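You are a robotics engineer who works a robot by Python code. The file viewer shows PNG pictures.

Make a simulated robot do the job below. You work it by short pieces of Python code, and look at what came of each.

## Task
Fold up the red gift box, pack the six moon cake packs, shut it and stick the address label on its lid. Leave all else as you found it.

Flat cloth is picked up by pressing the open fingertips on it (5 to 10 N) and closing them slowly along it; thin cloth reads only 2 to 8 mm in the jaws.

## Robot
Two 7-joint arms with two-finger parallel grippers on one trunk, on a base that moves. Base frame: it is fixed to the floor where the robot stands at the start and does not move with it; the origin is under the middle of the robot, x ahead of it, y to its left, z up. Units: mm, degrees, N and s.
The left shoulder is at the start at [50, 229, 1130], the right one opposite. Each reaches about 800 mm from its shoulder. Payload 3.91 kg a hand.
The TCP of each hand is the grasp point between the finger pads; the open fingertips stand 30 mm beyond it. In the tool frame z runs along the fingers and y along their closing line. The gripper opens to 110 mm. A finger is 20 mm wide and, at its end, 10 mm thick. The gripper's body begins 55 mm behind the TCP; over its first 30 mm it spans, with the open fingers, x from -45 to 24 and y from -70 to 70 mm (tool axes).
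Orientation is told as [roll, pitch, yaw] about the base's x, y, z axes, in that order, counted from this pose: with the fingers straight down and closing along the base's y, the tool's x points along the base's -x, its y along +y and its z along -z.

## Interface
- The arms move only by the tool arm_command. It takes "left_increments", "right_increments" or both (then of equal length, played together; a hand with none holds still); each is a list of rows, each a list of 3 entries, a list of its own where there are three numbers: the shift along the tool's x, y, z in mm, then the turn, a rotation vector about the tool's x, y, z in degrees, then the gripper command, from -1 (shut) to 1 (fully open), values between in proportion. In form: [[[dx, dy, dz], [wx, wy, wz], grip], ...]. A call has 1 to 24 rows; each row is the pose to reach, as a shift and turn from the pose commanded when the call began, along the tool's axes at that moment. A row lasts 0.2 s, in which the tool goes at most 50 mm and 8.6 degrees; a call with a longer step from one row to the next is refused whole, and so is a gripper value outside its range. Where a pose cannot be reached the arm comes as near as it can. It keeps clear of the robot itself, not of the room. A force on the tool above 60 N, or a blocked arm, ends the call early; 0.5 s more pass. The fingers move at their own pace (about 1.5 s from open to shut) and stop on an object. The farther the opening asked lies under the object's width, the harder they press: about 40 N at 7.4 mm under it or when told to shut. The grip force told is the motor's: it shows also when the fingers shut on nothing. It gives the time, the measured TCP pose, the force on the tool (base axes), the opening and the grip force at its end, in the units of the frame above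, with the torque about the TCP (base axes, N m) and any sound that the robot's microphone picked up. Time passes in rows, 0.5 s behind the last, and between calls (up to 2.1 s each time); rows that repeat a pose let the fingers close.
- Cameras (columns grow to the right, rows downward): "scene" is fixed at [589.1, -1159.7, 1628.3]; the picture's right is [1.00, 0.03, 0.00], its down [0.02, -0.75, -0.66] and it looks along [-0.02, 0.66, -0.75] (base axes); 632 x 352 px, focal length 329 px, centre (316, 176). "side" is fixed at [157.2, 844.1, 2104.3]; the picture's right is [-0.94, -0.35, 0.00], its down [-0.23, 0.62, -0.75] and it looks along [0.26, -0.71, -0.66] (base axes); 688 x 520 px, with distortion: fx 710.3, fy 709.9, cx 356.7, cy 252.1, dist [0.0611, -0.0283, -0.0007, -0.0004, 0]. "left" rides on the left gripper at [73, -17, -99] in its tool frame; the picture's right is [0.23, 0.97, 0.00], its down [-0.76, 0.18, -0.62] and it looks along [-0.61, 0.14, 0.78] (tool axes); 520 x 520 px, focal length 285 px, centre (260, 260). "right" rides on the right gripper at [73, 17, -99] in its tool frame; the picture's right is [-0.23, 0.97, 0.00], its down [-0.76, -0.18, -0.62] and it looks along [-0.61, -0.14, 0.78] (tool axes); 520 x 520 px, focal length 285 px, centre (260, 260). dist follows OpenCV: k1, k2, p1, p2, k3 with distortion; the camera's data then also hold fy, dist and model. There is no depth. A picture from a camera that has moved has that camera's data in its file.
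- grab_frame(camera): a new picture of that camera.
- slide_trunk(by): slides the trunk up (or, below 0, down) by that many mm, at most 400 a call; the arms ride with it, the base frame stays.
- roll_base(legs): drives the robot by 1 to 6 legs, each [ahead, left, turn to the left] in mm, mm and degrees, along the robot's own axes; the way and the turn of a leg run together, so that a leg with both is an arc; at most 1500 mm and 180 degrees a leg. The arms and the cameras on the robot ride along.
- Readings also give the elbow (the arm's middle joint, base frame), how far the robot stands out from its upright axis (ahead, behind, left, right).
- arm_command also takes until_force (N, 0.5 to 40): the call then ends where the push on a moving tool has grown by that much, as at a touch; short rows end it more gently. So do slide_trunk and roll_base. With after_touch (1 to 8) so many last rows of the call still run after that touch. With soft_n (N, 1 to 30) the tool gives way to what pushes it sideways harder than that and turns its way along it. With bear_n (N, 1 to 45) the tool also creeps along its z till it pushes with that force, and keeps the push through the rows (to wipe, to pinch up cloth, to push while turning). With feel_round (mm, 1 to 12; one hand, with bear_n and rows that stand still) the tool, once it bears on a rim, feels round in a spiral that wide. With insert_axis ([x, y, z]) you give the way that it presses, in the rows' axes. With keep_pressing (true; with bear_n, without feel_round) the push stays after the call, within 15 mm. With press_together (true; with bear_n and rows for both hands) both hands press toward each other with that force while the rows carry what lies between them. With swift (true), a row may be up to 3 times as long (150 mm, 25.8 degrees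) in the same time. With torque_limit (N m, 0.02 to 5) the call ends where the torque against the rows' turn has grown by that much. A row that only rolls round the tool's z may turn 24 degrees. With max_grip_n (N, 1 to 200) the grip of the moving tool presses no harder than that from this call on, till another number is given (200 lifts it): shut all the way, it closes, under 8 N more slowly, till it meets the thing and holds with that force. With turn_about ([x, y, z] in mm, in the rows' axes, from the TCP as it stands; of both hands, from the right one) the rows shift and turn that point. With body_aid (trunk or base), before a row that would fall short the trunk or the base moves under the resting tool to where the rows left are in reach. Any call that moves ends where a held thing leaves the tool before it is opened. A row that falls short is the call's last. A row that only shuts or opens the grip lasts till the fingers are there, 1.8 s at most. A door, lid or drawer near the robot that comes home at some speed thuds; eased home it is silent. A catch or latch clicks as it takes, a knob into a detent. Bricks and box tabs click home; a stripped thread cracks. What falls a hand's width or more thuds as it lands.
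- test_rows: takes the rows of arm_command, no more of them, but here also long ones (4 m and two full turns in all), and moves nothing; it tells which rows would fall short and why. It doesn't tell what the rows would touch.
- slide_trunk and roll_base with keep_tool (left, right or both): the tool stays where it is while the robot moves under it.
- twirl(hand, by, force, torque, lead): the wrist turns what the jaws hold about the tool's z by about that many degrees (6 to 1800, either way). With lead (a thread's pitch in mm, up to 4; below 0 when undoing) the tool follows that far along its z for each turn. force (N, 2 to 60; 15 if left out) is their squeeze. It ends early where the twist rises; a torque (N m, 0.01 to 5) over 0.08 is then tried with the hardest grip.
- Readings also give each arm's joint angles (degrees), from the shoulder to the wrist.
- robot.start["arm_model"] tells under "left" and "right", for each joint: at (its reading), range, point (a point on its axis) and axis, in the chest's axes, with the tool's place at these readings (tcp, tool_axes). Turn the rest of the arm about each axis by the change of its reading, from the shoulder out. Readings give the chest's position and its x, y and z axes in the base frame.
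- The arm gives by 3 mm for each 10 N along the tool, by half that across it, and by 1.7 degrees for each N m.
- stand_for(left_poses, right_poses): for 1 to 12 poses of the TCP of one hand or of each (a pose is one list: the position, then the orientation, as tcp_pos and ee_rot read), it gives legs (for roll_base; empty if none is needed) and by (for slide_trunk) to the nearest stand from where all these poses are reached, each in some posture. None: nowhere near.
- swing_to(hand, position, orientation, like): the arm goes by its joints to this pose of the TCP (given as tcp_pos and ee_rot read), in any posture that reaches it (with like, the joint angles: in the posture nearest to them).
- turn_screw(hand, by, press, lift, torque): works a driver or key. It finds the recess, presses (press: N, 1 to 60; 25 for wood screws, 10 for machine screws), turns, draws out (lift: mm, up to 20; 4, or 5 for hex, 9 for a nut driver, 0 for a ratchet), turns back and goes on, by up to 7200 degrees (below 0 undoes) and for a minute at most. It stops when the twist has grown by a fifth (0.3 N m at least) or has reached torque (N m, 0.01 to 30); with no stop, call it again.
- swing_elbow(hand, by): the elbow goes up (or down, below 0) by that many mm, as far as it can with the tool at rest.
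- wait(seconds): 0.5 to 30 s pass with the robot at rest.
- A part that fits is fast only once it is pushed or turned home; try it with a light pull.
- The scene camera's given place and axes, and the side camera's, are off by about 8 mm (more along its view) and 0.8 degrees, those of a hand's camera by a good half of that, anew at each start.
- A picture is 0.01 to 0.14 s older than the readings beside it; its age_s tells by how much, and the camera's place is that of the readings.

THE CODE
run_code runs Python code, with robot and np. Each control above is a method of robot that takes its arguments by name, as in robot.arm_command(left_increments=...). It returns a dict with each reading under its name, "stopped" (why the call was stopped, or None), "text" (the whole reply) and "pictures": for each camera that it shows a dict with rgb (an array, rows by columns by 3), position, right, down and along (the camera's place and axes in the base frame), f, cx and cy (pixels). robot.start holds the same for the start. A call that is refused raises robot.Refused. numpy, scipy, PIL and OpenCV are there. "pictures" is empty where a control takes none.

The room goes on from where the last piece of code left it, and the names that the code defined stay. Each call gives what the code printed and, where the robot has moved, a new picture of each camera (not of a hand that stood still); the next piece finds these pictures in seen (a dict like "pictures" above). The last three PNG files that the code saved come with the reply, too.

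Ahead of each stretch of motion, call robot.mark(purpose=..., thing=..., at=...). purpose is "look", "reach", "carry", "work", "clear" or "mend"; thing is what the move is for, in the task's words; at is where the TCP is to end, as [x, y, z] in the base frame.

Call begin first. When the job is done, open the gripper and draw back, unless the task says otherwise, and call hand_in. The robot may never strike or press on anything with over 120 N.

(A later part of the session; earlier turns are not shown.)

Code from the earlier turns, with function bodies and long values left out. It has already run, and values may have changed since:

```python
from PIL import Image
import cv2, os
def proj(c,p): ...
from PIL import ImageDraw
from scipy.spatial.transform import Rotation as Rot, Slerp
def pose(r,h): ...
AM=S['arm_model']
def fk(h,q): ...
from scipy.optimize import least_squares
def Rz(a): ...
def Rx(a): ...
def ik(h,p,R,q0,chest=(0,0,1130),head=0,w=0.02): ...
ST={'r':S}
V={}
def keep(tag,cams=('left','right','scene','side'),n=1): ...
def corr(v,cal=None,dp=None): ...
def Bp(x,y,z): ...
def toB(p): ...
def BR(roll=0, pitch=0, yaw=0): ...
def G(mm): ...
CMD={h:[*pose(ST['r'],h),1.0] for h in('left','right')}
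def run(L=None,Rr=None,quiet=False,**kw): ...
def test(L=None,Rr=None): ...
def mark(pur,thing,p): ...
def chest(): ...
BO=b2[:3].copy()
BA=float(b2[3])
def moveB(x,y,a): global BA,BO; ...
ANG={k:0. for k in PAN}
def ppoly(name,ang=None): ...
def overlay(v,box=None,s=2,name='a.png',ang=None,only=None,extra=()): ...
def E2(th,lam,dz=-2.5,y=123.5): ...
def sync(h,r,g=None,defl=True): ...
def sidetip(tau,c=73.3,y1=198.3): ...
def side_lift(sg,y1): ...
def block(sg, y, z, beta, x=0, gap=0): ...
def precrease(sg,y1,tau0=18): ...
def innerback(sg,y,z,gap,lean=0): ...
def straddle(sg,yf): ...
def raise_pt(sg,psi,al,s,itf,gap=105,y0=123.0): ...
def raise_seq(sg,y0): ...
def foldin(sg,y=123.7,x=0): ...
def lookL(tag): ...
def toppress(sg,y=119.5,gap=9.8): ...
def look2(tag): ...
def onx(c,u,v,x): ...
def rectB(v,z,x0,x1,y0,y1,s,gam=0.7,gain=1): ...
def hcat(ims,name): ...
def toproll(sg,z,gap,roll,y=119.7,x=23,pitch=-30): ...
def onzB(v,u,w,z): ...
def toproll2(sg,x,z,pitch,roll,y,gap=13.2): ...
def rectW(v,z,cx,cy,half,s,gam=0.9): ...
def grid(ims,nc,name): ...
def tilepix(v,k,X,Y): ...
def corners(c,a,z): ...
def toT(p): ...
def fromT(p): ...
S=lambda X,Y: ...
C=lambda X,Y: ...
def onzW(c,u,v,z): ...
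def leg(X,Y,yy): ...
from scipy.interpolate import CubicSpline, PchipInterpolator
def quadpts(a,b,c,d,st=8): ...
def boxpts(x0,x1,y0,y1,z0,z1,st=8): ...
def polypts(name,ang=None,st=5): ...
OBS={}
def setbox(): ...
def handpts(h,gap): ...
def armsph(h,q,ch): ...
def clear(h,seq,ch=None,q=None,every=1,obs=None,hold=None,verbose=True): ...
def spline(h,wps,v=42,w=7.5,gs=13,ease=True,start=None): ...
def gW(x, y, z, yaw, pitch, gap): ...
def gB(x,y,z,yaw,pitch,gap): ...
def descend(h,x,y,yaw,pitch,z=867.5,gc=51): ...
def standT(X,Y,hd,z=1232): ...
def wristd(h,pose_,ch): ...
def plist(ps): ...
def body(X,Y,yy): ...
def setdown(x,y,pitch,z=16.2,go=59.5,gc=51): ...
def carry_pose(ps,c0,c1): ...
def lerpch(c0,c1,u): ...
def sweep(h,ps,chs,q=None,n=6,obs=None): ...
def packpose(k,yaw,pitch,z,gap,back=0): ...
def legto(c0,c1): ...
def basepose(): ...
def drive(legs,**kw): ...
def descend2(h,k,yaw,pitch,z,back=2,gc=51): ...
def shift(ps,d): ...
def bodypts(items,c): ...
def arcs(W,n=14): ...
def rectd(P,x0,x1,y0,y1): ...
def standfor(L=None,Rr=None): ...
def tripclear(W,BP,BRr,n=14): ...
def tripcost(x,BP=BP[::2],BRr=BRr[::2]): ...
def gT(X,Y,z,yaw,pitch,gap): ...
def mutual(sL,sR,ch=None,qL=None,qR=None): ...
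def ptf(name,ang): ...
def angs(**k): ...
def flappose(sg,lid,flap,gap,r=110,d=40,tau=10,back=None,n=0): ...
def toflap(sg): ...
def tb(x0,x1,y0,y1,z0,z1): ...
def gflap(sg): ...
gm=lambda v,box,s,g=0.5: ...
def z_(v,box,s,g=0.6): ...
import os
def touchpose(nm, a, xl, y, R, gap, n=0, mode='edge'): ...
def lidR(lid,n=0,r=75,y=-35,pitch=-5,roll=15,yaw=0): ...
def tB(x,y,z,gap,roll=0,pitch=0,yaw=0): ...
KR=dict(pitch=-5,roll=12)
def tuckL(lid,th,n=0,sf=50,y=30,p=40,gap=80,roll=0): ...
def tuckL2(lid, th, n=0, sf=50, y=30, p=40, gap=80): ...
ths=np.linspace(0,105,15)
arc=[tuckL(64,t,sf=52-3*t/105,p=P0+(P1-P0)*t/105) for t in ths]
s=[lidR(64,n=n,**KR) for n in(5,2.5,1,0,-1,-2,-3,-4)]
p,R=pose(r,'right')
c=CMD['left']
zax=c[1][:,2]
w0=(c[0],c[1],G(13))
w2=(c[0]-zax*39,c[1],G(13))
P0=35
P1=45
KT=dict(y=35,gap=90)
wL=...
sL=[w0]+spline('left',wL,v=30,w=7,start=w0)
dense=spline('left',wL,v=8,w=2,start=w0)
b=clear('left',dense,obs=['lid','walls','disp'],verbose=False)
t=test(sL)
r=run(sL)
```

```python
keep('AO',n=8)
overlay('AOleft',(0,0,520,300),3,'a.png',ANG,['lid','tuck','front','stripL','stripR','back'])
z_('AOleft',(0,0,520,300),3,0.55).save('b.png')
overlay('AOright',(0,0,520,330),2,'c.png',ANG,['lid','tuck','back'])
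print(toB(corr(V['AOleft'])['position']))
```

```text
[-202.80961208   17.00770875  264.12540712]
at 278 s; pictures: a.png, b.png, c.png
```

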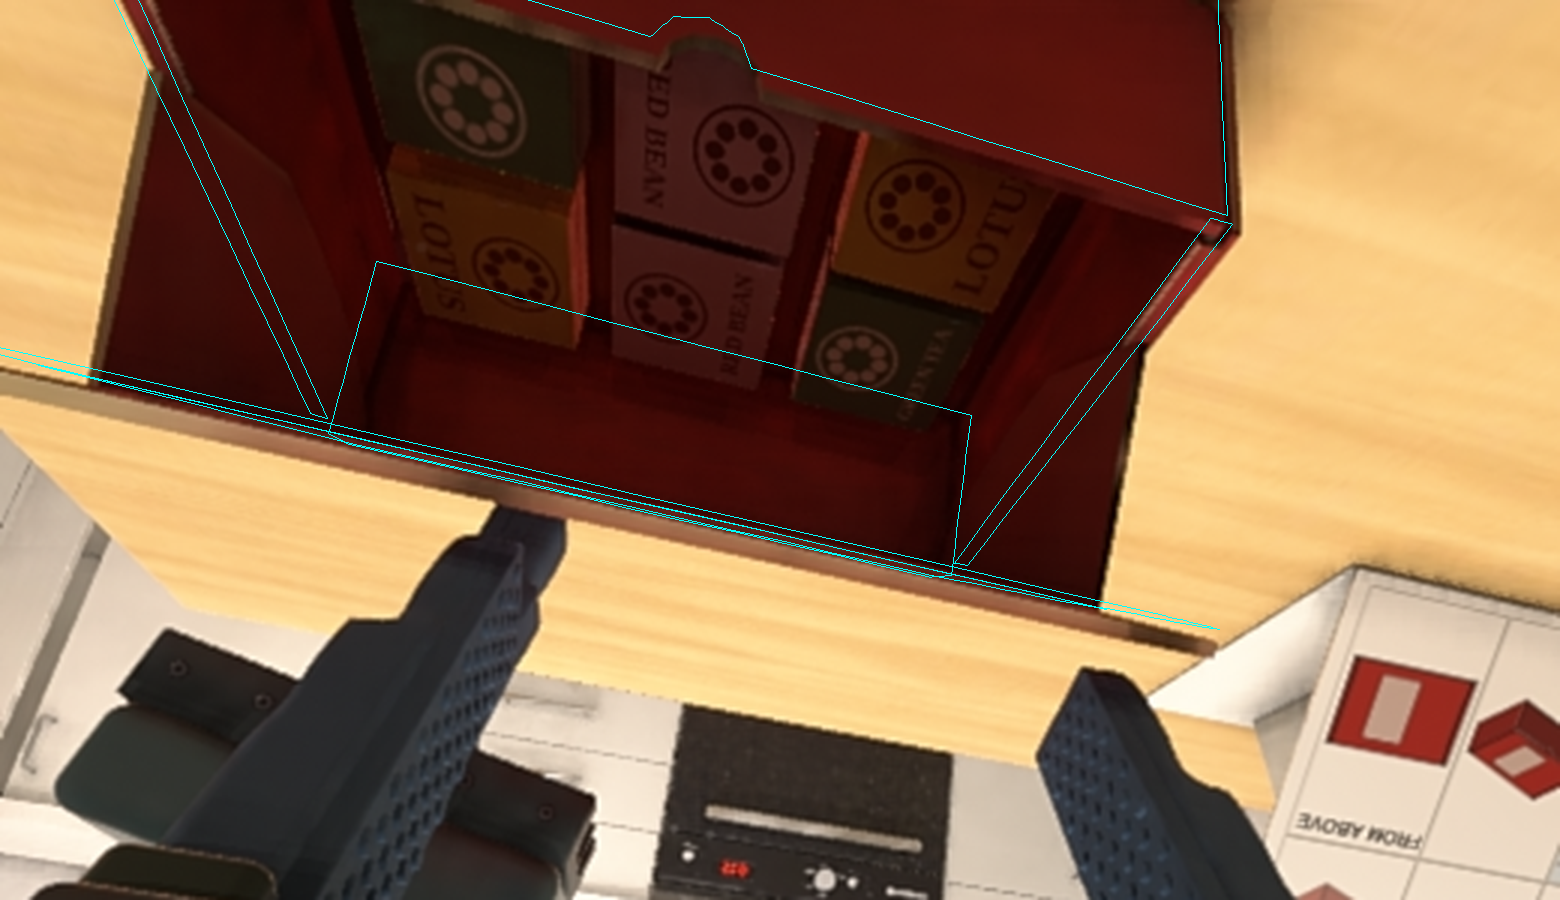

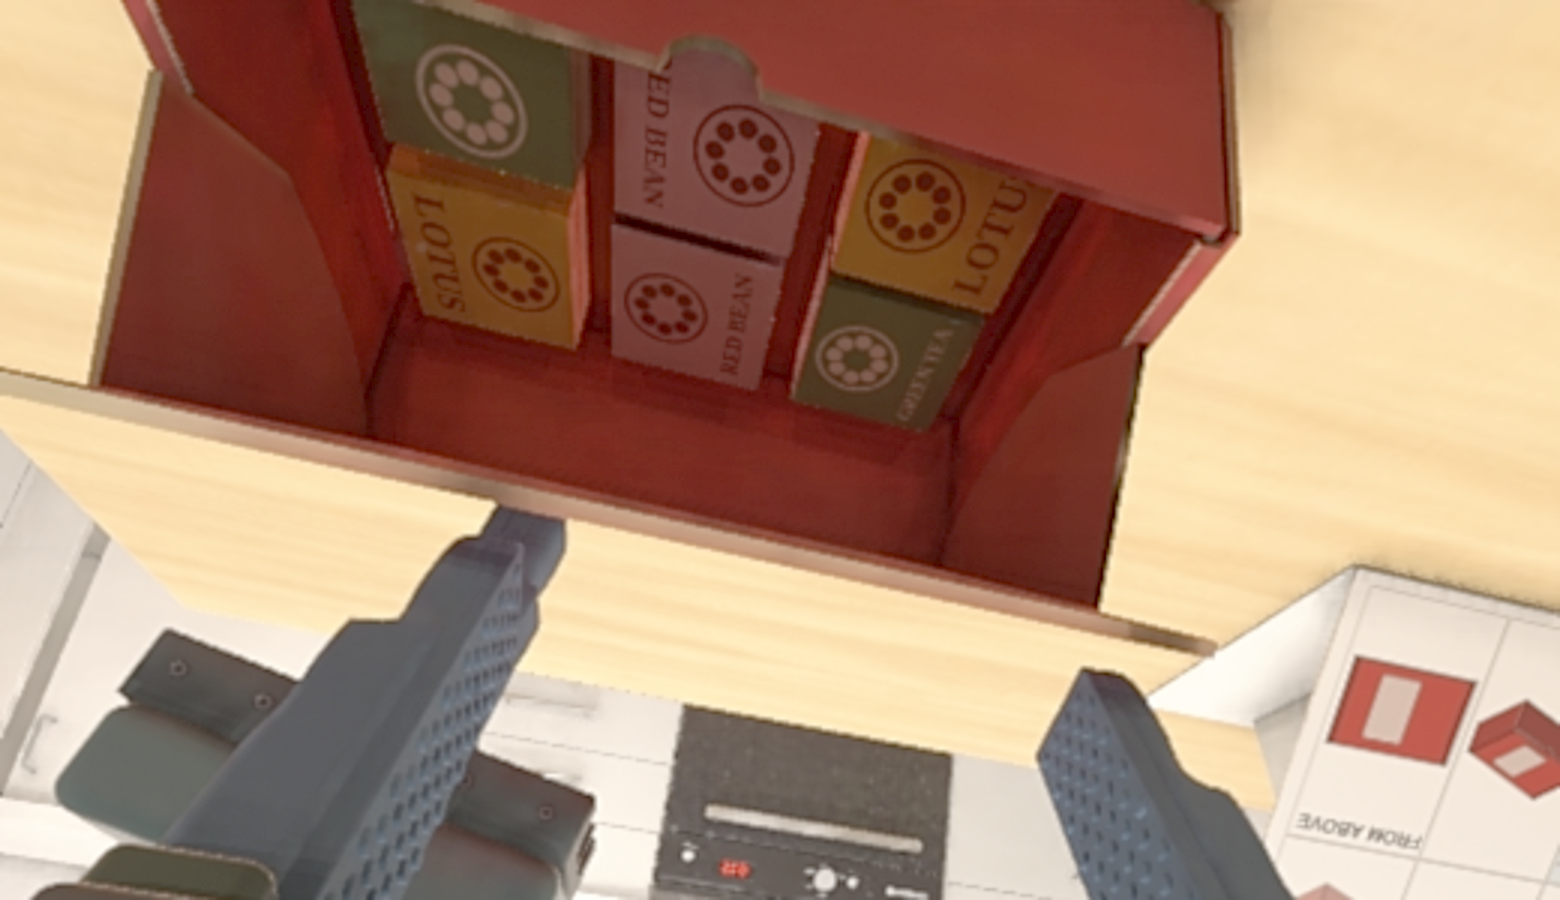

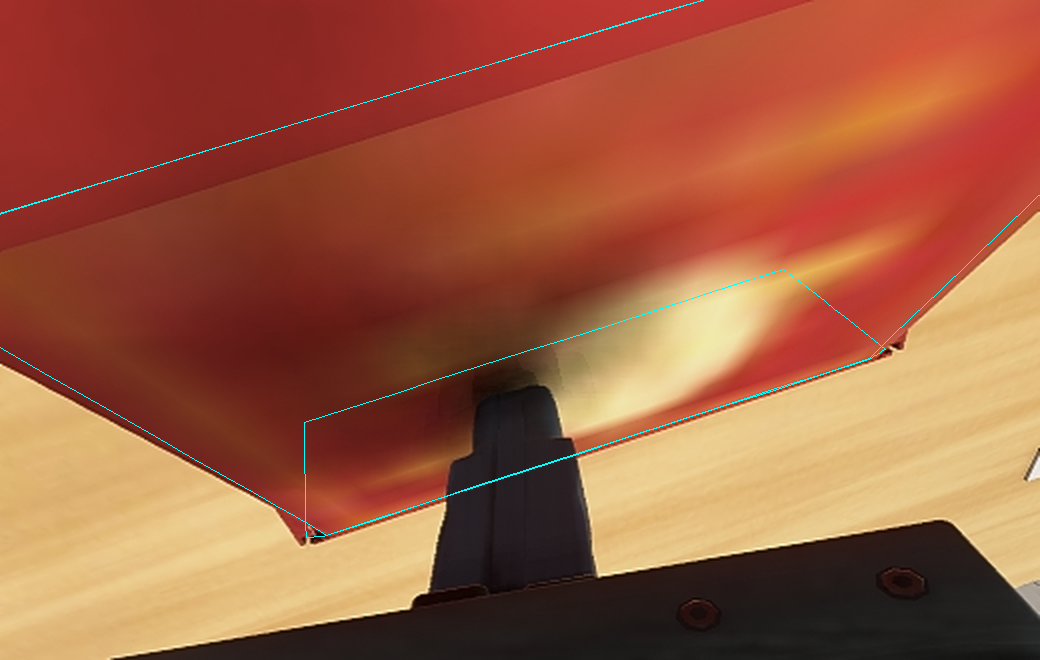

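```python
moveB(2,0,0); ANG['lid']=63.3; setbox()
def arcL(lid,t,**k): return tuckL(lid,t,sf=51-2*t/105,p=P0+(P1-P0)*t/105,**KT,**k)
s=[arcL(63.3,0,n=2)]+[arcL(63.3,t) for t in(4,12,21,30,39,48,57,65,70)]
mutual(s,[CMD['right']])
mark('work','tuck flap of the lid (fold it down)',s[-1][0])
r=run(s)
keep('AP',n=4)
A=angs(tuck=70)
overlay('APleft',(0,0,520,330),2,'a.png',A,['lid','tuck','front','stripL','stripR'])
overlay('APright',(0,0,520,330),2,'b.png',A,['lid','tuck','back'])
overlay('APscene',(190,110,370,290),5,'c.png',A,['lid','tuck','dustR','outR','back','front'])
```

```text
box [ 492.2 -642.4  853. ] -20.41
mutual [14, 19, 26, 34, 42, 48, 50, 48, 46, 44]
t 280.7 stopped: None
  L tcpB [-101.6   34.9  155. ] tipB [-82.   35.  132.4] rpyB [  0.2 -41.    0. ] F [ 0.  -0.1  1.1] T [-0.08  0.    0.02] gap 89.5 0.1 err [ 0.9 -0.1  0.8] q [90, 19, -108, 129, 41, -93, 115]
  R tcpB [ 30.2 -39.9 148.7] tipB [ 32.8 -33.5 119.5] rpyB [12.3 -5.1 -0.1] F [-0.4 -1.2  0.4] T [ 0.01  0.05 -0.01] gap 0.1 31.0 err [-0.3  0.1  0.2] q [90, 22, -98, 84, 92, -68, 60]
  >> left joints allow a turn about the tool's z of: [220.0, -130.0]
at 281 s; pictures: scene, left, side, a.png, b.png, c.png
```

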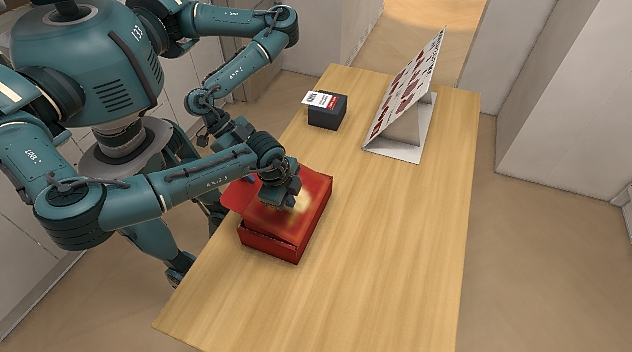

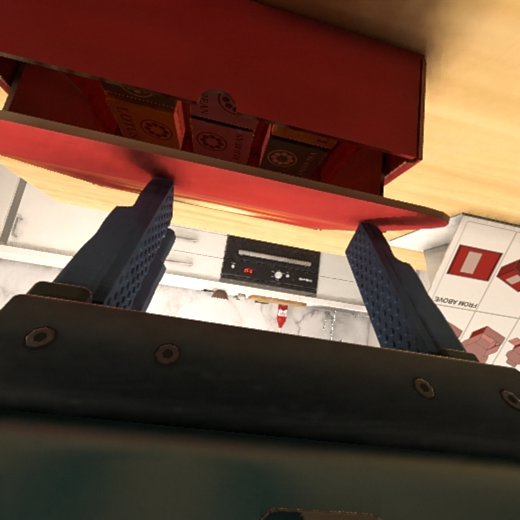

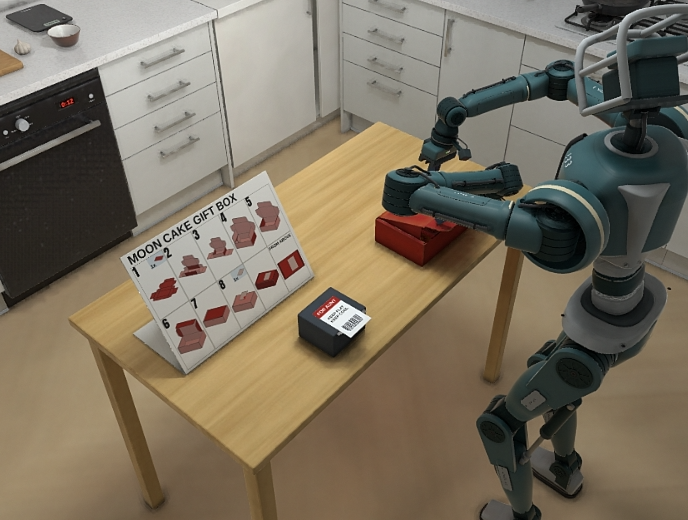

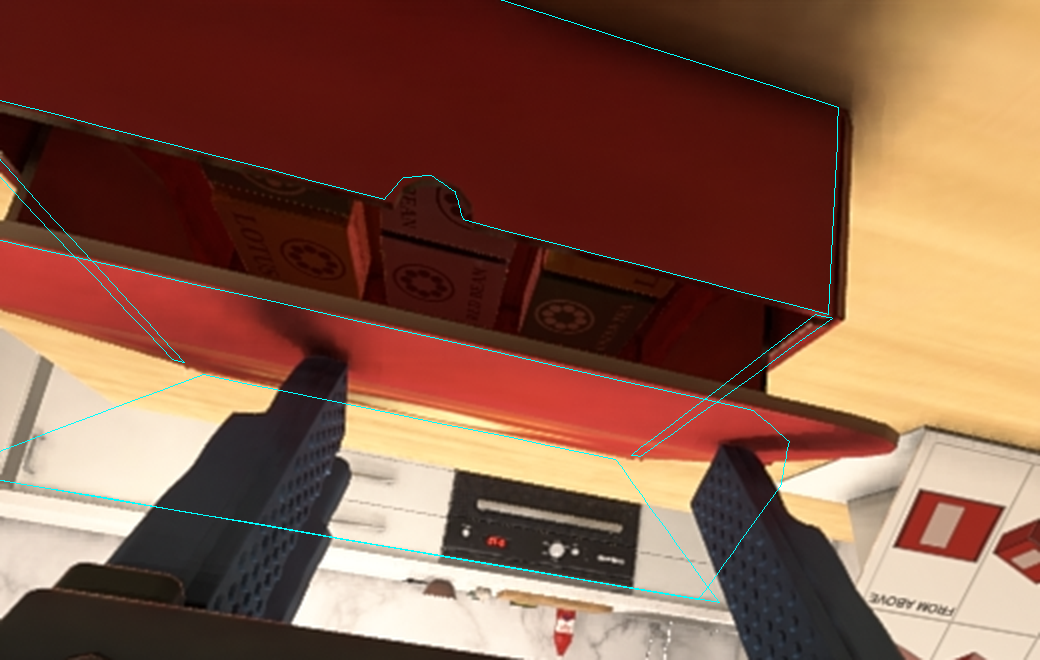

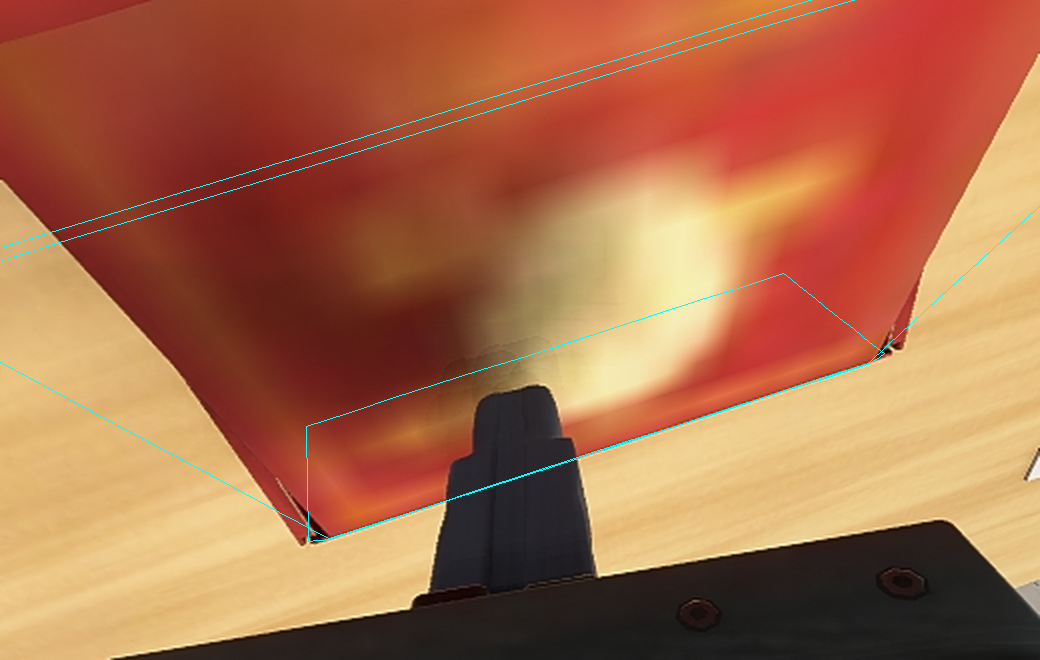

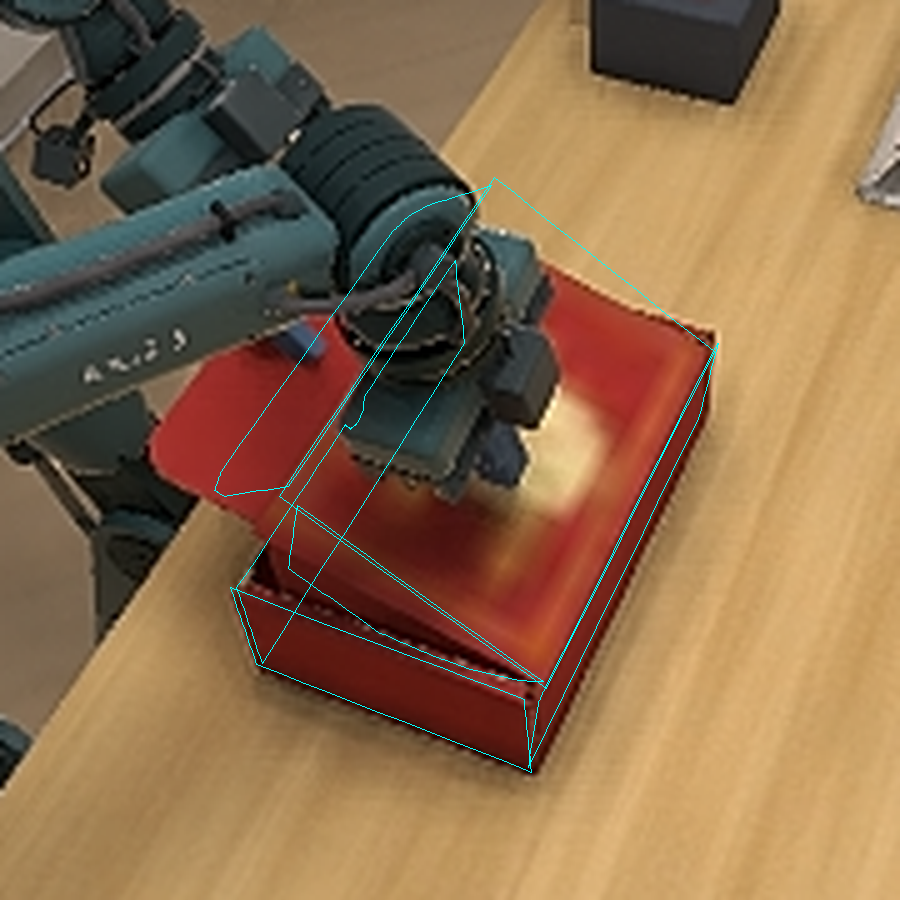

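```python
keep('AP',n=8)
for lid,tk in((82,8),):
    A=angs(lid=lid,tuck=tk)
    overlay('APleft',(0,0,520,300),2,'a1.png',A,['lid','tuck','front','dustL','dustR'])
    overlay('APright',(0,0,520,300),2,'a2.png',A,['lid','tuck','back'])
    grid([Image.open('a1.png'),Image.open('a2.png')],1,'a.png'); os.remove('a1.png'); os.remove('a2.png')
    overlay('APscene',(190,150,350,280),6,'b.png',A,['lid','tuck','dustR','outR','back','front'])
def sidepose(lid,th,gap,s=38,ytip=92.5,sg=1,tilt=0,n=0,extra=0):
    a=angs(lid=lid,tuck=th); Rp,t=ptf('tuck',a); e=Rp[:,0]
    e=Rot.from_rotvec(np.radians(extra)*np.array([0,-1.,0])).apply(e)
    z=np.array([0,-sg,0.]); x=-e
    c_,s_=np.cos(np.radians(tilt)),np.sin(np.radians(tilt)); z,x=c_*z+s_*e, c_*x+s_*z
    R=Rz(BA)@np.c_[x,np.cross(z,x),z]
    tip=Bp(*(Rp@np.array([308+s,sg*ytip,-1.1-n])+t))
    return (tip-R[:,2]*30,R,G(gap) if gap else -1.)
rng=np.random.default_rng(0)
lo,hi=np.array(AM['left']['range']).T
print(ST['r']['left_joint angles'])
for lid,th in((78,5),(66,50),(66,101),(76,98)):
    ps=sidepose(lid,th,0); sols=[]
    for i in range(25):
        q0=lo+(hi-lo)*rng.random(7); q0[:4]=np.array([70,50,-90,110])+rng.normal(0,10,4)
        q,e,el=ik('left',ps[0],ps[1],q0,**chest())
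        if e<0.5 and not any(np.abs(q-s_).max()<35 for s_ in sols): sols.append(q)
    print(lid,th,toB(ps[0]+ps[1][:,2]*30).round(0),[s_.astype(int).tolist() for s_ in sols])
print(np.degrees(Rot.from_matrix(CMD['left'][1].T@sidepose(78,5,0)[1]).as_rotvec()))
```

```text
[90.1, 19.3, -108.0, 129.1, 41.0, -93.2, 115.2]
78 5 [-96.  93. 133.] [[82, 54, -127, 98, 26, 55, -42], [25, 53, -50, 98, -28, 55, -1], [36, 57, -66, 98, 164, -53, 171], [6, 27, -10, 98, -64, 78, 23], [7, 33, -16, 98, 122, -72, -161], [89, 50, -139, 98, -145, -58, 132]]
66 50 [-81.  92. 141.] [[35, 55, -61, 96, -20, 54, -38], [70, 57, -109, 96, 13, 53, -63], [39, 56, -66, 96, 164, -53, 139], [73, 56, -113, 96, -164, -53, 115]]
66 101 [-58.  92. 118.] [[70, 52, -112, 87, -164, -57, 64], [85, 45, -135, 87, 35, 62, -129], [27, 46, -47, 87, 147, -62, 98], [14, 30, -18, 87, -58, 75, -67], [38, 51, -65, 87, -18, 58, -92], [91, 40, -147, 87, -135, -67, 45]]
76 98 [-66.  92.  92.] [[48, 52, -84, 85, -4, 57, -112], [10, 18, -5, 85, 109, -87, 106], [71, 49, -119, 85, -158, -59, 50], [38, 50, -68, 85, 164, -58, 76], [15, 33, -25, 85, -53, 72, -81], [73, 48, -122, 85, 25, 60, -132]]
[ 49.47164717 -93.69915558  93.69915558]
at 281 s; pictures: a.png, b.png
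```

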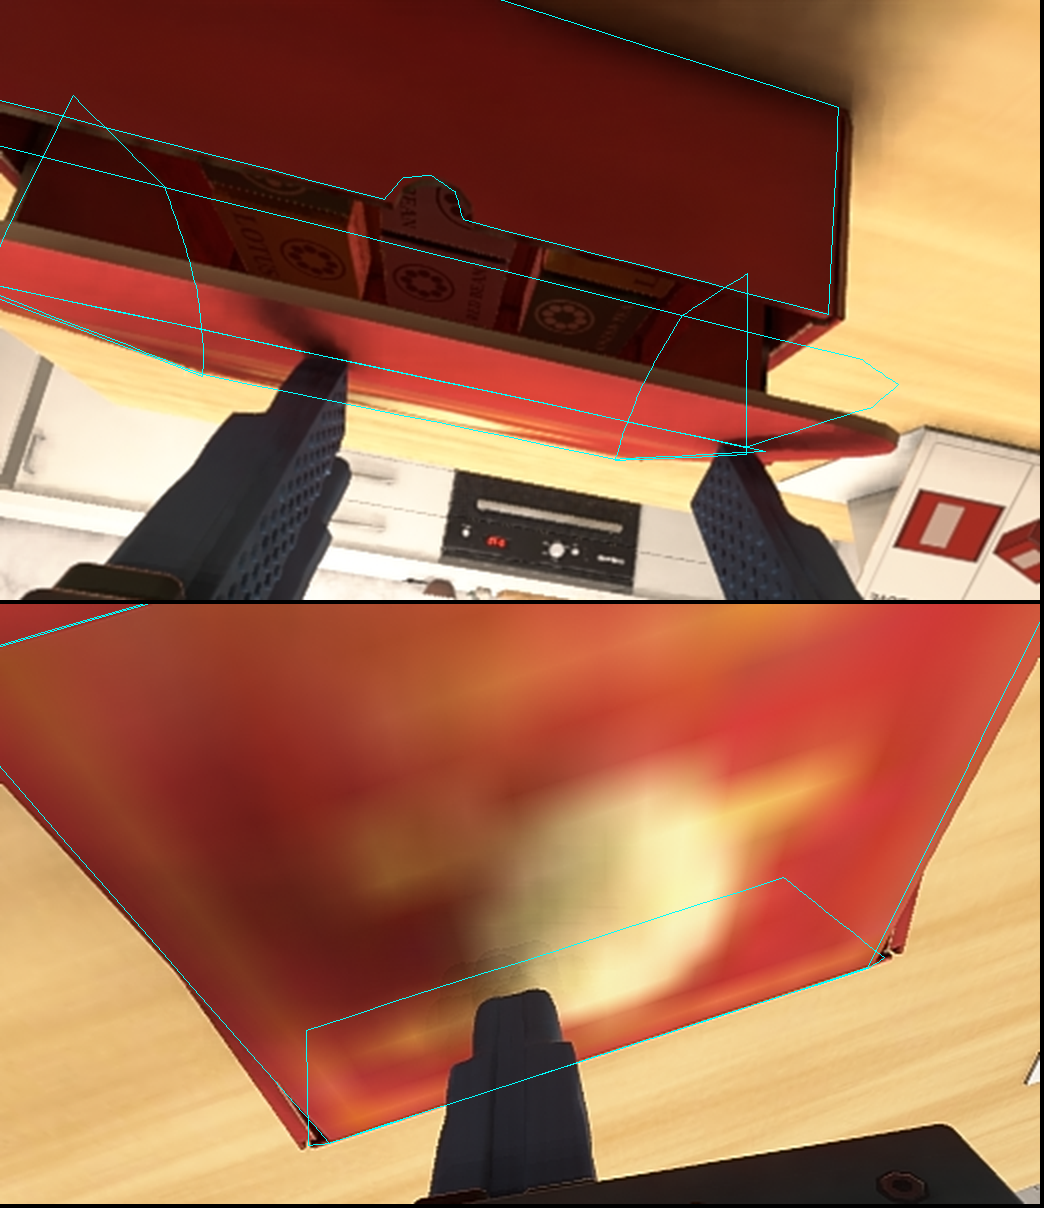

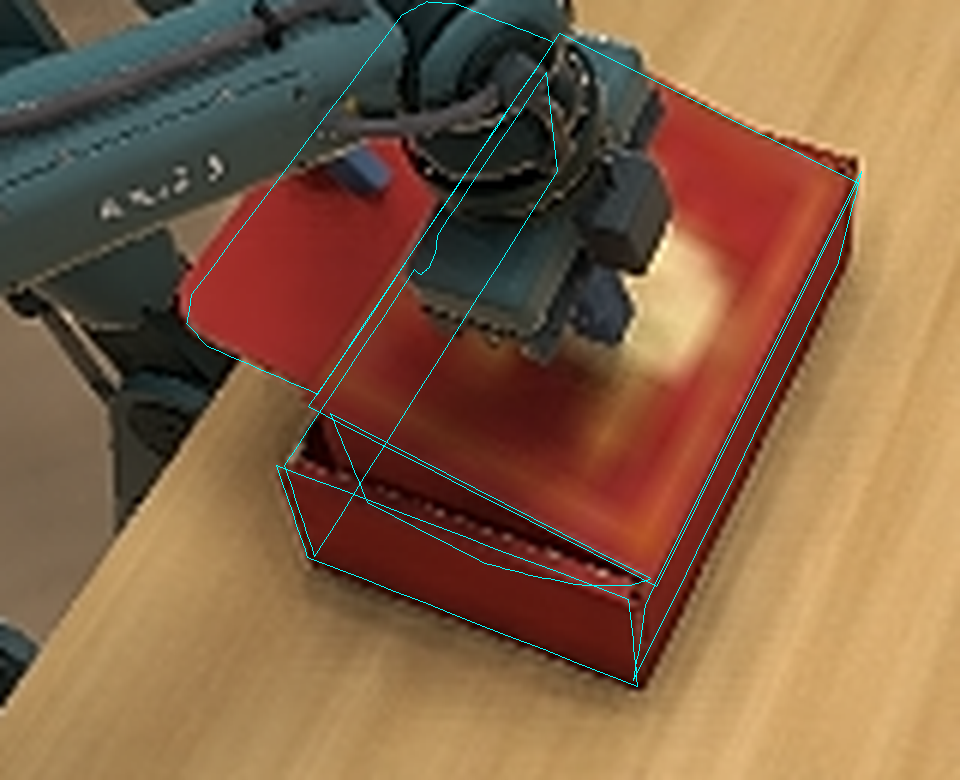

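```python
ANG.update(lid=63.3,tuck=2); setbox()
def fkW(h,q):
    ch=chest(); t,R,_=fk(h,q); return Rz(ch['head'])@t+ch['chest'],Rz(ch['head'])@R
def jpath(h,qa,qb,g,n=16):
    return [(*fkW(h,qa+(qb-qa)*u),g) for u in np.linspace(0,1,n)],[qa+(qb-qa)*u for u in np.linspace(0,1,n)]
def jclear(h,seq,qs,obs):
    ch=chest(); other='right' if h=='left' else 'left'
    C2,r2=armsph(other,ST['r'][other+'_joint angles'],ch); H2=handpts(other,(CMD[other][2]+1)*55)@CMD[other][1].T+CMD[other][0]
    A2=np.vstack([C2,H2[::2]]); R2=np.r_[r2,np.zeros(len(H2[::2]))]
    for (p,R,g),q in zip(seq,qs):
        H=handpts(h,round((g+1)*55))@R.T+p; C_,r_=armsph(h,q,ch); d={}
        for k in obs: d[k]=OBS[k].query(H)[0].min(); d[k+'_arm']=(OBS[k].query(C_)[0]-r_).min()
        A1=np.vstack([C_,H[::2]]); R1=np.r_[r_,np.zeros(len(H[::2]))]
        d['other']=(np.linalg.norm(A1[:,None]-A2[None],axis=2)-R1[:,None]-R2[None]).min(); d['table']=H[:,2].min()-851
        print(toB(p+R[:,2]*30).round(0),'wrist',toB(p-R[:,2]*190).round(0),'elb',toB(C_[7]).round(0),np.round(q).astype(int).tolist(),{k:round(float(v)) for k,v in d.items() if v<60})
up=tB(-90,110,222,40,roll=-12,pitch=-33)
qa=ik('left',up[0],up[1],ST['r']['left_joint angles'],**chest())[0]
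pre=sidepose(63.3,2,40,ytip=140)
for seed in([50,55,-80,96,0,55,-10],[80,55,-120,96,20,55,-30]):
    qb=ik('left',pre[0],pre[1],seed,**chest())[0]
    seq,qs=jpath('left',qa,qb,G(40),12); jclear('left',seq,qs,['lid','disp','card']); print()
```

```text
[-89. 111. 225.] wrist [-208.  156.  405.] elb [-229.  456.  415.] [100, 51, -94, 141, 63, -76, 91] {'lid': 28}
[-59.  82. 234.] wrist [-185.  164.  394.] elb [-232.  461.  401.] [96, 52, -93, 137, 57, -64, 83] {'lid': 42}
[-31.  62. 245.] wrist [-163.  174.  381.] elb [-237.  465.  386.] [92, 54, -92, 133, 51, -52, 75] {'other': 44}
[ -6.  50. 258.] wrist [-142.  186.  365.] elb [-242.  470.  373.] [88, 55, -91, 129, 45, -39, 68] {'other': 26}
[ 12.  46. 269.] wrist [-123.  201.  347.] elb [-248.  474.  360.] [84, 56, -90, 125, 39, -27, 60] {'lid': 47, 'other': 21}
[ 24.  48. 276.] wrist [-107.  218.  327.] elb [-256.  478.  349.] [80, 57, -89, 121, 33, -15, 52] {'lid': 37, 'other': 26}
[ 27.  55. 277.] wrist [-93. 237. 305.] elb [-264.  482.  338.] [76, 59, -88, 117, 27, -3, 44] {'lid': 50, 'other': 34}
[ 22.  64. 271.] wrist [-82. 258. 281.] elb [-272.  486.  328.] [72, 60, -87, 113, 21, 9, 36] {'lid': 50, 'other': 44}
[  9.  77. 258.] wrist [-75. 281. 257.] elb [-282.  490.  319.] [68, 61, -86, 109, 15, 21, 28] {'lid': 42, 'other': 57}
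[-11.  94. 238.] wrist [-71. 305. 232.] elb [-291.  494.  311.] [64, 62, -85, 105, 9, 34, 21] {'lid': 43}
[-39. 114. 212.] wrist [-70. 331. 207.] elb [-301.  497.  304.] [60, 64, -84, 101, 3, 46, 13] {'lid': 16}
[-73. 139. 183.] wrist [-74. 359. 182.] elb [-312.  501.  299.] [56, 65, -83, 97, -3, 58, 5] {'lid': 37, 'disp_arm': 56}

[-89. 111. 225.] wrist [-208.  156.  405.] elb [-229.  456.  415.] [100, 51, -94, 141, 63, -76, 91] {'lid': 28}
[-65.  87. 223.] wrist [-185.  163.  391.] elb [-232.  460.  409.] [99, 52, -97, 137, 59, -64, 82] {'lid': 31}
[-43.  69. 222.] wrist [-163.  172.  374.] elb [-235.  463.  404.] [98, 53, -100, 133, 55, -51, 72] {'lid': 42, 'other': 56}
[-22.  57. 223.] wrist [-143.  184.  356.] elb [-238.  466.  398.] [96, 54, -102, 129, 51, -39, 63] {'lid': 50, 'other': 38}
[ -7.  50. 224.] wrist [-125.  199.  336.] elb [-242.  470.  393.] [95, 55, -105, 125, 47, -27, 54] {'lid': 55, 'other': 27}
[  4.  49. 224.] wrist [-109.  215.  314.] elb [-246.  473.  388.] [94, 56, -108, 121, 43, -14, 44] {'lid': 44, 'other': 23}
[  8.  53. 222.] wrist [-96. 234. 292.] elb [-250.  476.  382.] [93, 56, -111, 117, 39, -2, 35] {'lid': 27, 'other': 29}
[  5.  61. 217.] wrist [-86. 255. 268.] elb [-254.  479.  378.] [92, 57, -114, 113, 35, 11, 25] {'lid': 20, 'other': 42}
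[ -6.  73. 210.] wrist [-79. 278. 245.] elb [-258.  482.  373.] [91, 58, -117, 109, 31, 23, 16] {'lid': 25}
[-23.  90. 201.] wrist [-74. 303. 222.] elb [-263.  485.  368.] [89, 59, -119, 105, 27, 35, 7] {'lid': 8}
[-47. 111. 190.] wrist [-73. 329. 199.] elb [-268.  488.  364.] [88, 60, -122, 101, 23, 48, -3] {'lid': 3}
[-76. 137. 178.] wrist [-76. 357. 177.] elb [-273.  491.  360.] [87, 61, -125, 97, 19, 60, -12] {'lid': 36, 'disp_arm': 51}
at 281 s; pictures: none, as the robot has not moved
```

```python
def wristpath(h,qa,qb,tips,gaps,n=30,ease=None):
    U=np.linspace(0,1,len(tips)); f=PchipInterpolator(U,np.array(tips,float)); out=[];qs=[]; q=qa.copy()
    for u in np.linspace(0,1,n):
        qi=qa+(qb-qa)*u; T=Bp(*f(u))
        def res(x):
            p,R=fkW(h,np.r_[x,qi[4:]]); return np.r_[p+R[:,2]*30-T,0.02*(x[2]-qi[2])*5]
        s=least_squares(res,q[:4]); q=np.r_[s.x,qi[4:]]; p,R=fkW(h,q)
        out.append((p,R,G(np.interp(u,U,gaps)))); qs.append(q)
    return out,qs
up=tB(-88,62,205,70,roll=-3,pitch=-35)
qa=ik('left',up[0],up[1],ST['r']['left_joint angles'],**chest())[0]
pre=sidepose(63.3,2,40,ytip=140)
qb=ik('left',pre[0],pre[1],[70,60,-105,97,10,58,-10],**chest())[0]; print(qa,qb)
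tips=[toB(up[0]+up[1][:,2]*30),(-65,105,232),(-40,135,235),(-48,152,210),toB(pre[0]+pre[1][:,2]*30)]
seq,qs=wristpath('left',qa,qb,tips,[70,45,40,40,40],21)
jclear('left',seq,qs,['lid','disp','card'])
print([round(np.degrees(Rot.from_matrix(a[1].T@b[1]).magnitude()),1) for a,b in zip(seq,seq[1:])])
print([round(np.linalg.norm(a[0]-b[0])) for a,b in zip(seq,seq[1:])])
```

```text
[ 98.  31. -96. 135.  59. -90. 105.] [  74.   64. -106.   97.    8.   59.   -4.]
[-88.  62. 205.] wrist [-214.   73.  385.] elb [-162.  367.  416.] [98, 30, -96, 135, 59, -90, 105] {'lid': 5, 'other': 41}
[-84.  72. 213.] wrist [-212.  104.  388.] elb [-183.  402.  417.] [99, 38, -96, 138, 56, -83, 100] {'lid': 13, 'other': 54}
[-79.  81. 220.] wrist [-211.  133.  388.] elb [-206.  433.  414.] [99, 45, -97, 140, 54, -75, 94] {'lid': 23}
[-74.  90. 225.] wrist [-209.  160.  385.] elb [-231.  459.  408.] [98, 52, -98, 142, 51, -68, 89] {'lid': 30}
[-70.  98. 230.] wrist [-207.  183.  379.] elb [-256.  479.  401.] [97, 58, -98, 142, 49, -60, 83] {'lid': 36}
[-65. 105. 232.] wrist [-204.  205.  370.] elb [-279.  495.  393.] [96, 63, -98, 142, 46, -53, 78] {'lid': 39}
[-59. 112. 233.] wrist [-200.  224.  360.] elb [-299.  506.  386.] [94, 67, -99, 142, 44, -45, 72] {'lid': 42}
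[-53. 119. 234.] wrist [-195.  241.  349.] elb [-316.  514.  380.] [91, 71, -100, 140, 41, -38, 67] {'lid': 44}
[-47. 125. 234.] wrist [-190.  256.  337.] elb [-330.  520.  376.] [89, 73, -100, 139, 39, -30, 61] {'lid': 46}
[-42. 130. 235.] wrist [-184.  271.  325.] elb [-341.  524.  372.] [88, 76, -100, 137, 36, -23, 56] {'lid': 47}
[-40. 135. 235.] wrist [-180.  285.  313.] elb [-351.  527.  370.] [86, 77, -101, 135, 34, -16, 50] {'lid': 47}
[-40. 140. 233.] wrist [-177.  299.  300.] elb [-359.  529.  367.] [84, 79, -102, 133, 31, -8, 45] {'lid': 45}
[-42. 144. 229.] wrist [-172.  312.  285.] elb [-363.  530.  365.] [81, 80, -102, 130, 28, -1, 40] {'lid': 42}
[-43. 148. 223.] wrist [-166.  324.  270.] elb [-365.  530.  362.] [79, 80, -102, 127, 26, 7, 34] {'lid': 40}
[-46. 151. 216.] wrist [-159.  336.  254.] elb [-363.  529.  359.] [78, 79, -103, 124, 23, 14, 29] {'lid': 39}
[-48. 152. 210.] wrist [-149.  345.  240.] elb [-358.  528.  356.] [76, 78, -104, 120, 21, 22, 23] {'lid': 39}
[-51. 152. 204.] wrist [-137.  353.  226.] elb [-349.  525.  352.] [75, 76, -104, 115, 18, 29, 18] {'lid': 37}
[-55. 150. 199.] wrist [-124.  359.  213.] elb [-338.  521.  348.] [74, 74, -104, 111, 16, 37, 12] {'lid': 36}
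[-61. 148. 192.] wrist [-109.  363.  201.] elb [-325.  516.  343.] [74, 71, -105, 106, 13, 44, 7] {'lid': 38}
[-67. 145. 186.] wrist [-92. 363. 190.] elb [-310.  508.  337.] [74, 68, -106, 101, 11, 52, 1] {'lid': 38}
[-74. 140. 180.] wrist [-73. 360. 180.] elb [-292.  499.  331.] [73, 64, -106, 96, 8, 59, -4] {'lid': 40, 'disp_arm': 53}
[np.float64(6.2), np.float64(5.8), np.float64(5.5), np.float64(5.3), np.float64(5.1), np.float64(5.2), np.float64(5.5), np.float64(5.9), np.float64(6.3), np.float64(6.7), np.float64(6.9), np.float64(7.0), np.float64(7.2), np.float64(7.6), np.float64(8.2), np.float64(8.6), np.float64(8.9), np.float64(9.2), np.float64(9.4), np.float64(9.7)]
[15, 14, 13, 11, 10, 10, 10, 10, 8, 7, 7, 8, 9, 9, 8, 7, 7, 8, 8, 9]
at 281 s; pictures: none, as the robot has not moved
```

```python
def resample(seq,v=30,w=7.3,ease=True):
    P=np.array([a[0] for a in seq]); Rr=Rot.from_matrix(np.array([a[1] for a in seq])); g=np.array([a[2] for a in seq])
    ds=np.maximum.reduce([np.linalg.norm(np.diff(P,axis=0),axis=1)/v,np.degrees((Rr[:-1].inv()*Rr[1:]).magnitude())/w,np.abs(np.diff(g))*55/13,np.full(len(P)-1,1e-5)])
    S=np.r_[0,np.cumsum(ds)]; n=int(np.ceil(S[-1]+(0.9 if ease else 0))); st=np.ones(n)
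    if ease and n>2: st[0]=.6; st[-1]=.5
    u=np.minimum(np.cumsum(st)/st.sum()*S[-1],S[-1]); sl=Slerp(S,Rr)
    return [(np.array([np.interp(x,S,P[:,k]) for k in range(3)]),sl(x).as_matrix(),float(np.interp(x,S,g))) for x in u]
from scipy.spatial.transform import Slerp
pre=sidepose(63.3,2,40,ytip=136)
qb=ik('left',pre[0],pre[1],[70,60,-105,97,10,58,-10],**chest())[0]
up=tB(-88,58,205,72,roll=-3,pitch=-35); qa=ik('left',up[0],up[1],ST['r']['left_joint angles'],**chest())[0]
tips=[toB(up[0]+up[1][:,2]*30),(-65,103,232),(-40,135,235),(-48,152,210),toB(pre[0]+pre[1][:,2]*30)]
seq,qs=wristpath('left',qa,qb,tips,[72,45,40,40,40],41)
lift=spline('left',[tB(-91,37,158,88,pitch=-39),tB(-91,45,186,82,roll=-1,pitch=-37),seq[0]],v=5,w=2,ease=False)
sL=resample([tuple(CMD['left'])]+lift+seq[1:],v=24,w=7.9)
print(len(sL))
t=test(sL)
roll=[sidepose(63.3,2,40)]+[sidepose(63.3+4*u,101*u,0) for u in np.linspace(0.25,1,4)]+[sidepose(76,99,0)]
idx=np.linspace(0,len(sL)-1,18).round().astype(int)
t2=test([sL[i] for i in idx]+roll)
```

```text
23
every row is in reach
every row is in reach
at 281 s; pictures: scene, side
```

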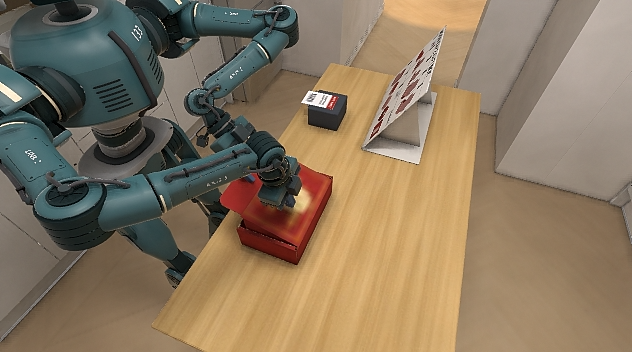

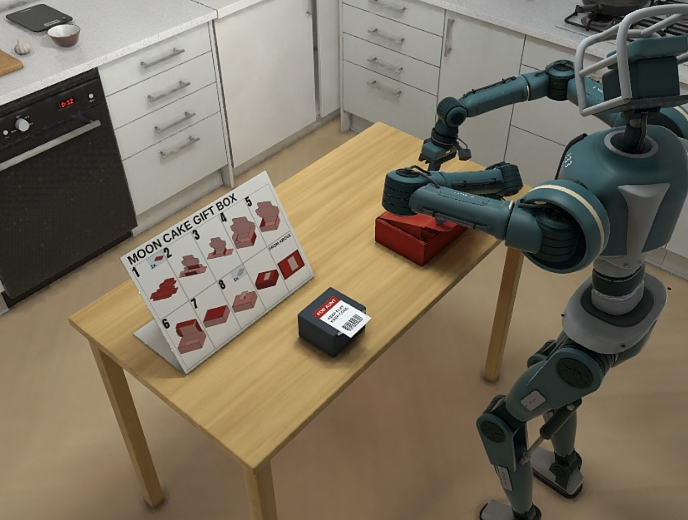

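```python
mark('mend','tuck flap of the lid (pushing only closed the lid: pinch it from the side)',sL[-1][0])
r=run(sL)
keep('AQ',n=6)
overlay('AQleft',(0,0,520,330),2,'a.png',ANG,['lid','tuck','front','dustL','outL'])
overlay('AQright',(0,0,520,330),2,'b.png',ANG,['lid','tuck','back'])
```

```text
t 285.8 stopped: None
  L tcpB [-73.2 167.5 179.1] tipB [-73.  137.5 179. ] rpyB [  89.7  -31.7 -179.6] F [-0.8 -1.4  0.7] T [0.03 0.   0.  ] gap 40.5 0.0 err [ 0.4  1.5 -0.6] q [69, 64, -100, 97, 5, 58, -1]
  R tcpB [ 30.4 -39.9 148.2] tipB [ 33.  -33.6 119. ] rpyB [12.3 -5.1 -0.1] F [-0.   0.1  0.4] T [0.01 0.04 0.  ] gap 0.1 31.3 err [-0.1  0.1 -0.3] q [90, 22, -99, 84, 92, -68, 60]
  >> left joints allow a turn about the tool's z of: [220.0, -190.0]
at 286 s; pictures: scene, left, side, a.png, b.png
```

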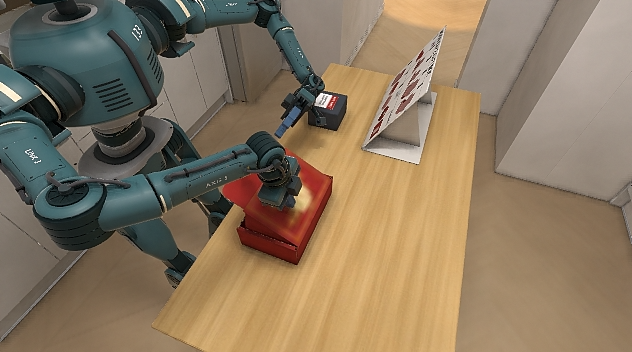

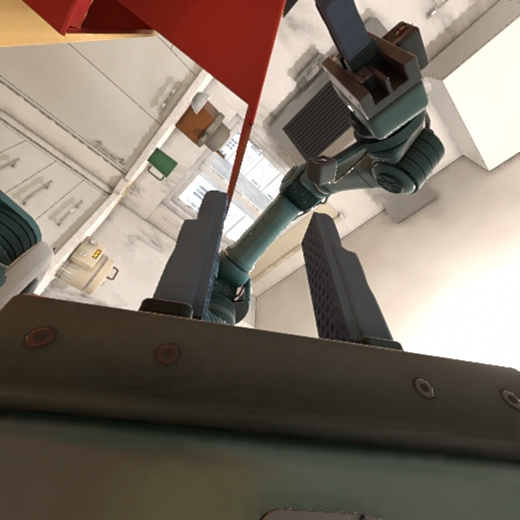

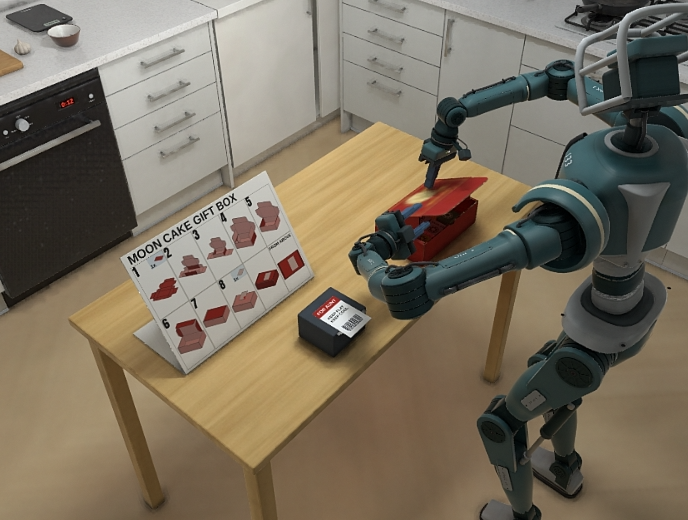

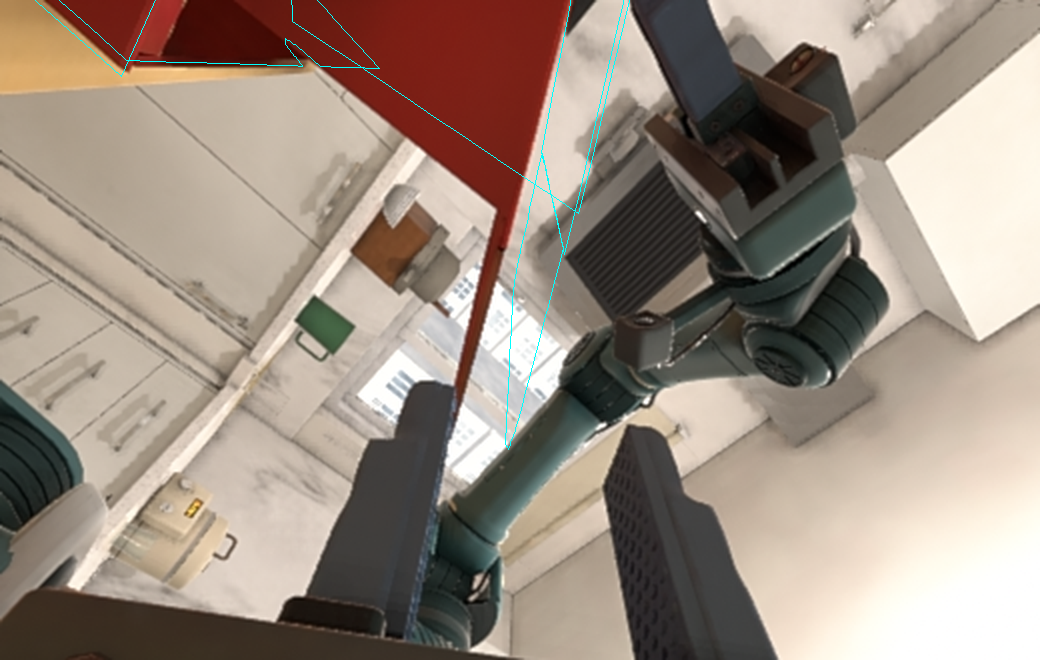

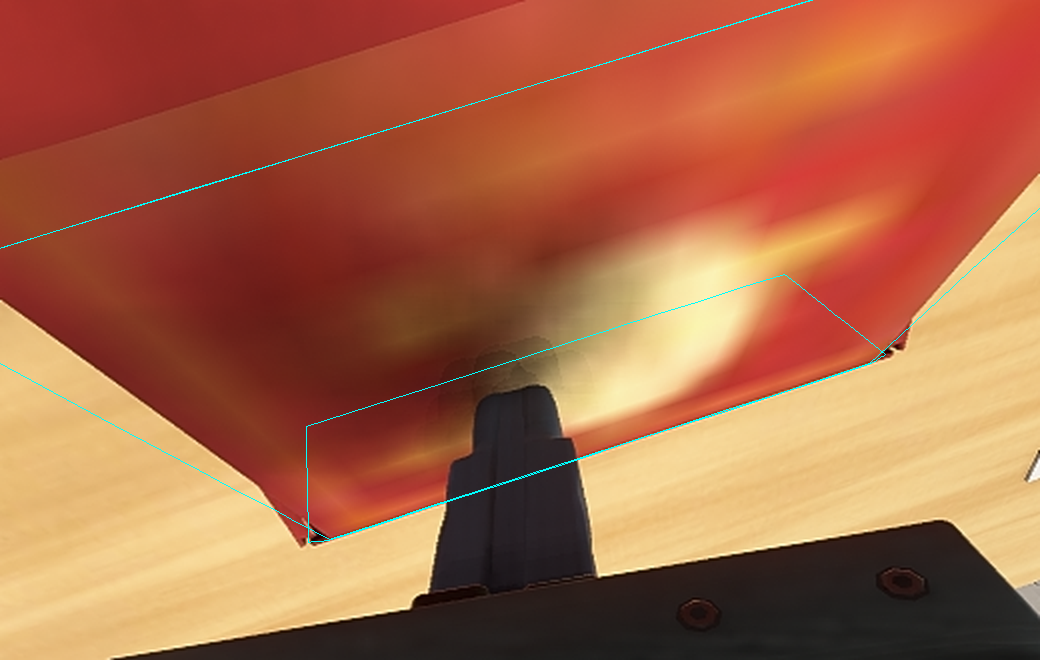

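```python
def rectY(v,y,x0,x1,z0,z1,s,gam=0.6,polys=()):
    c=corr(V[v]); xs=np.arange(x0,x1,1/s); zs=np.arange(z1,z0,-1/s)
    Z,X=np.meshgrid(zs,xs,indexing='ij'); P=np.stack([X,np.full_like(X,y),Z],-1).reshape(-1,3)
    uv=proj(c,BO+P@Rz(BA).T).reshape(X.shape+(2,)).astype(np.float32)-0.5
    im=cv2.remap(c['rgb'],uv[...,0],uv[...,1],cv2.INTER_CUBIC).astype(np.float32)
    im=Image.fromarray(np.clip((np.clip(im,0,255)/255)**gam*255,0,255).astype(np.uint8)); d=ImageDraw.Draw(im)
    for x in range(int(np.ceil(x0/5)*5),int(x1)+1,5):
        u=(x-x0)*s; d.line([(u,0),(u,12 if x%10==0 else 6)],fill=(0,0,255))
        if x%10==0: d.text((u+2,14),str(x),fill=(0,0,255))
    for z in range(int(np.ceil(z0/5)*5),int(z1)+1,5):
        u=(z1-z)*s; d.line([(0,u),(12 if z%10==0 else 6,u)],fill=(0,0,255))
        if z%10==0: d.text((14,u),str(z),fill=(0,0,255))
    for P in polys:
        P=np.array(P); d.line([((p[0]-x0)*s,(z1-p[2])*s) for p in np.vstack([P,P[:1]])],fill=(0,255,255))
    return im
keep('AQ',('left','right'),n=10)
A=angs(lid=69.5,tuck=1)
rectY('AQleft',113,-130,20,55,200,8,polys=[ppoly(k,A) for k in('lid','tuck','dustL','front')]).save('a.png')
z_('AQleft',(0,0,320,240),5,0.6).save('b.png')
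overlay('AQright',(0,0,520,330),2,'c.png',A,['lid','tuck','back'])
```

```text
at 286 s; pictures: a.png, b.png, c.png
```

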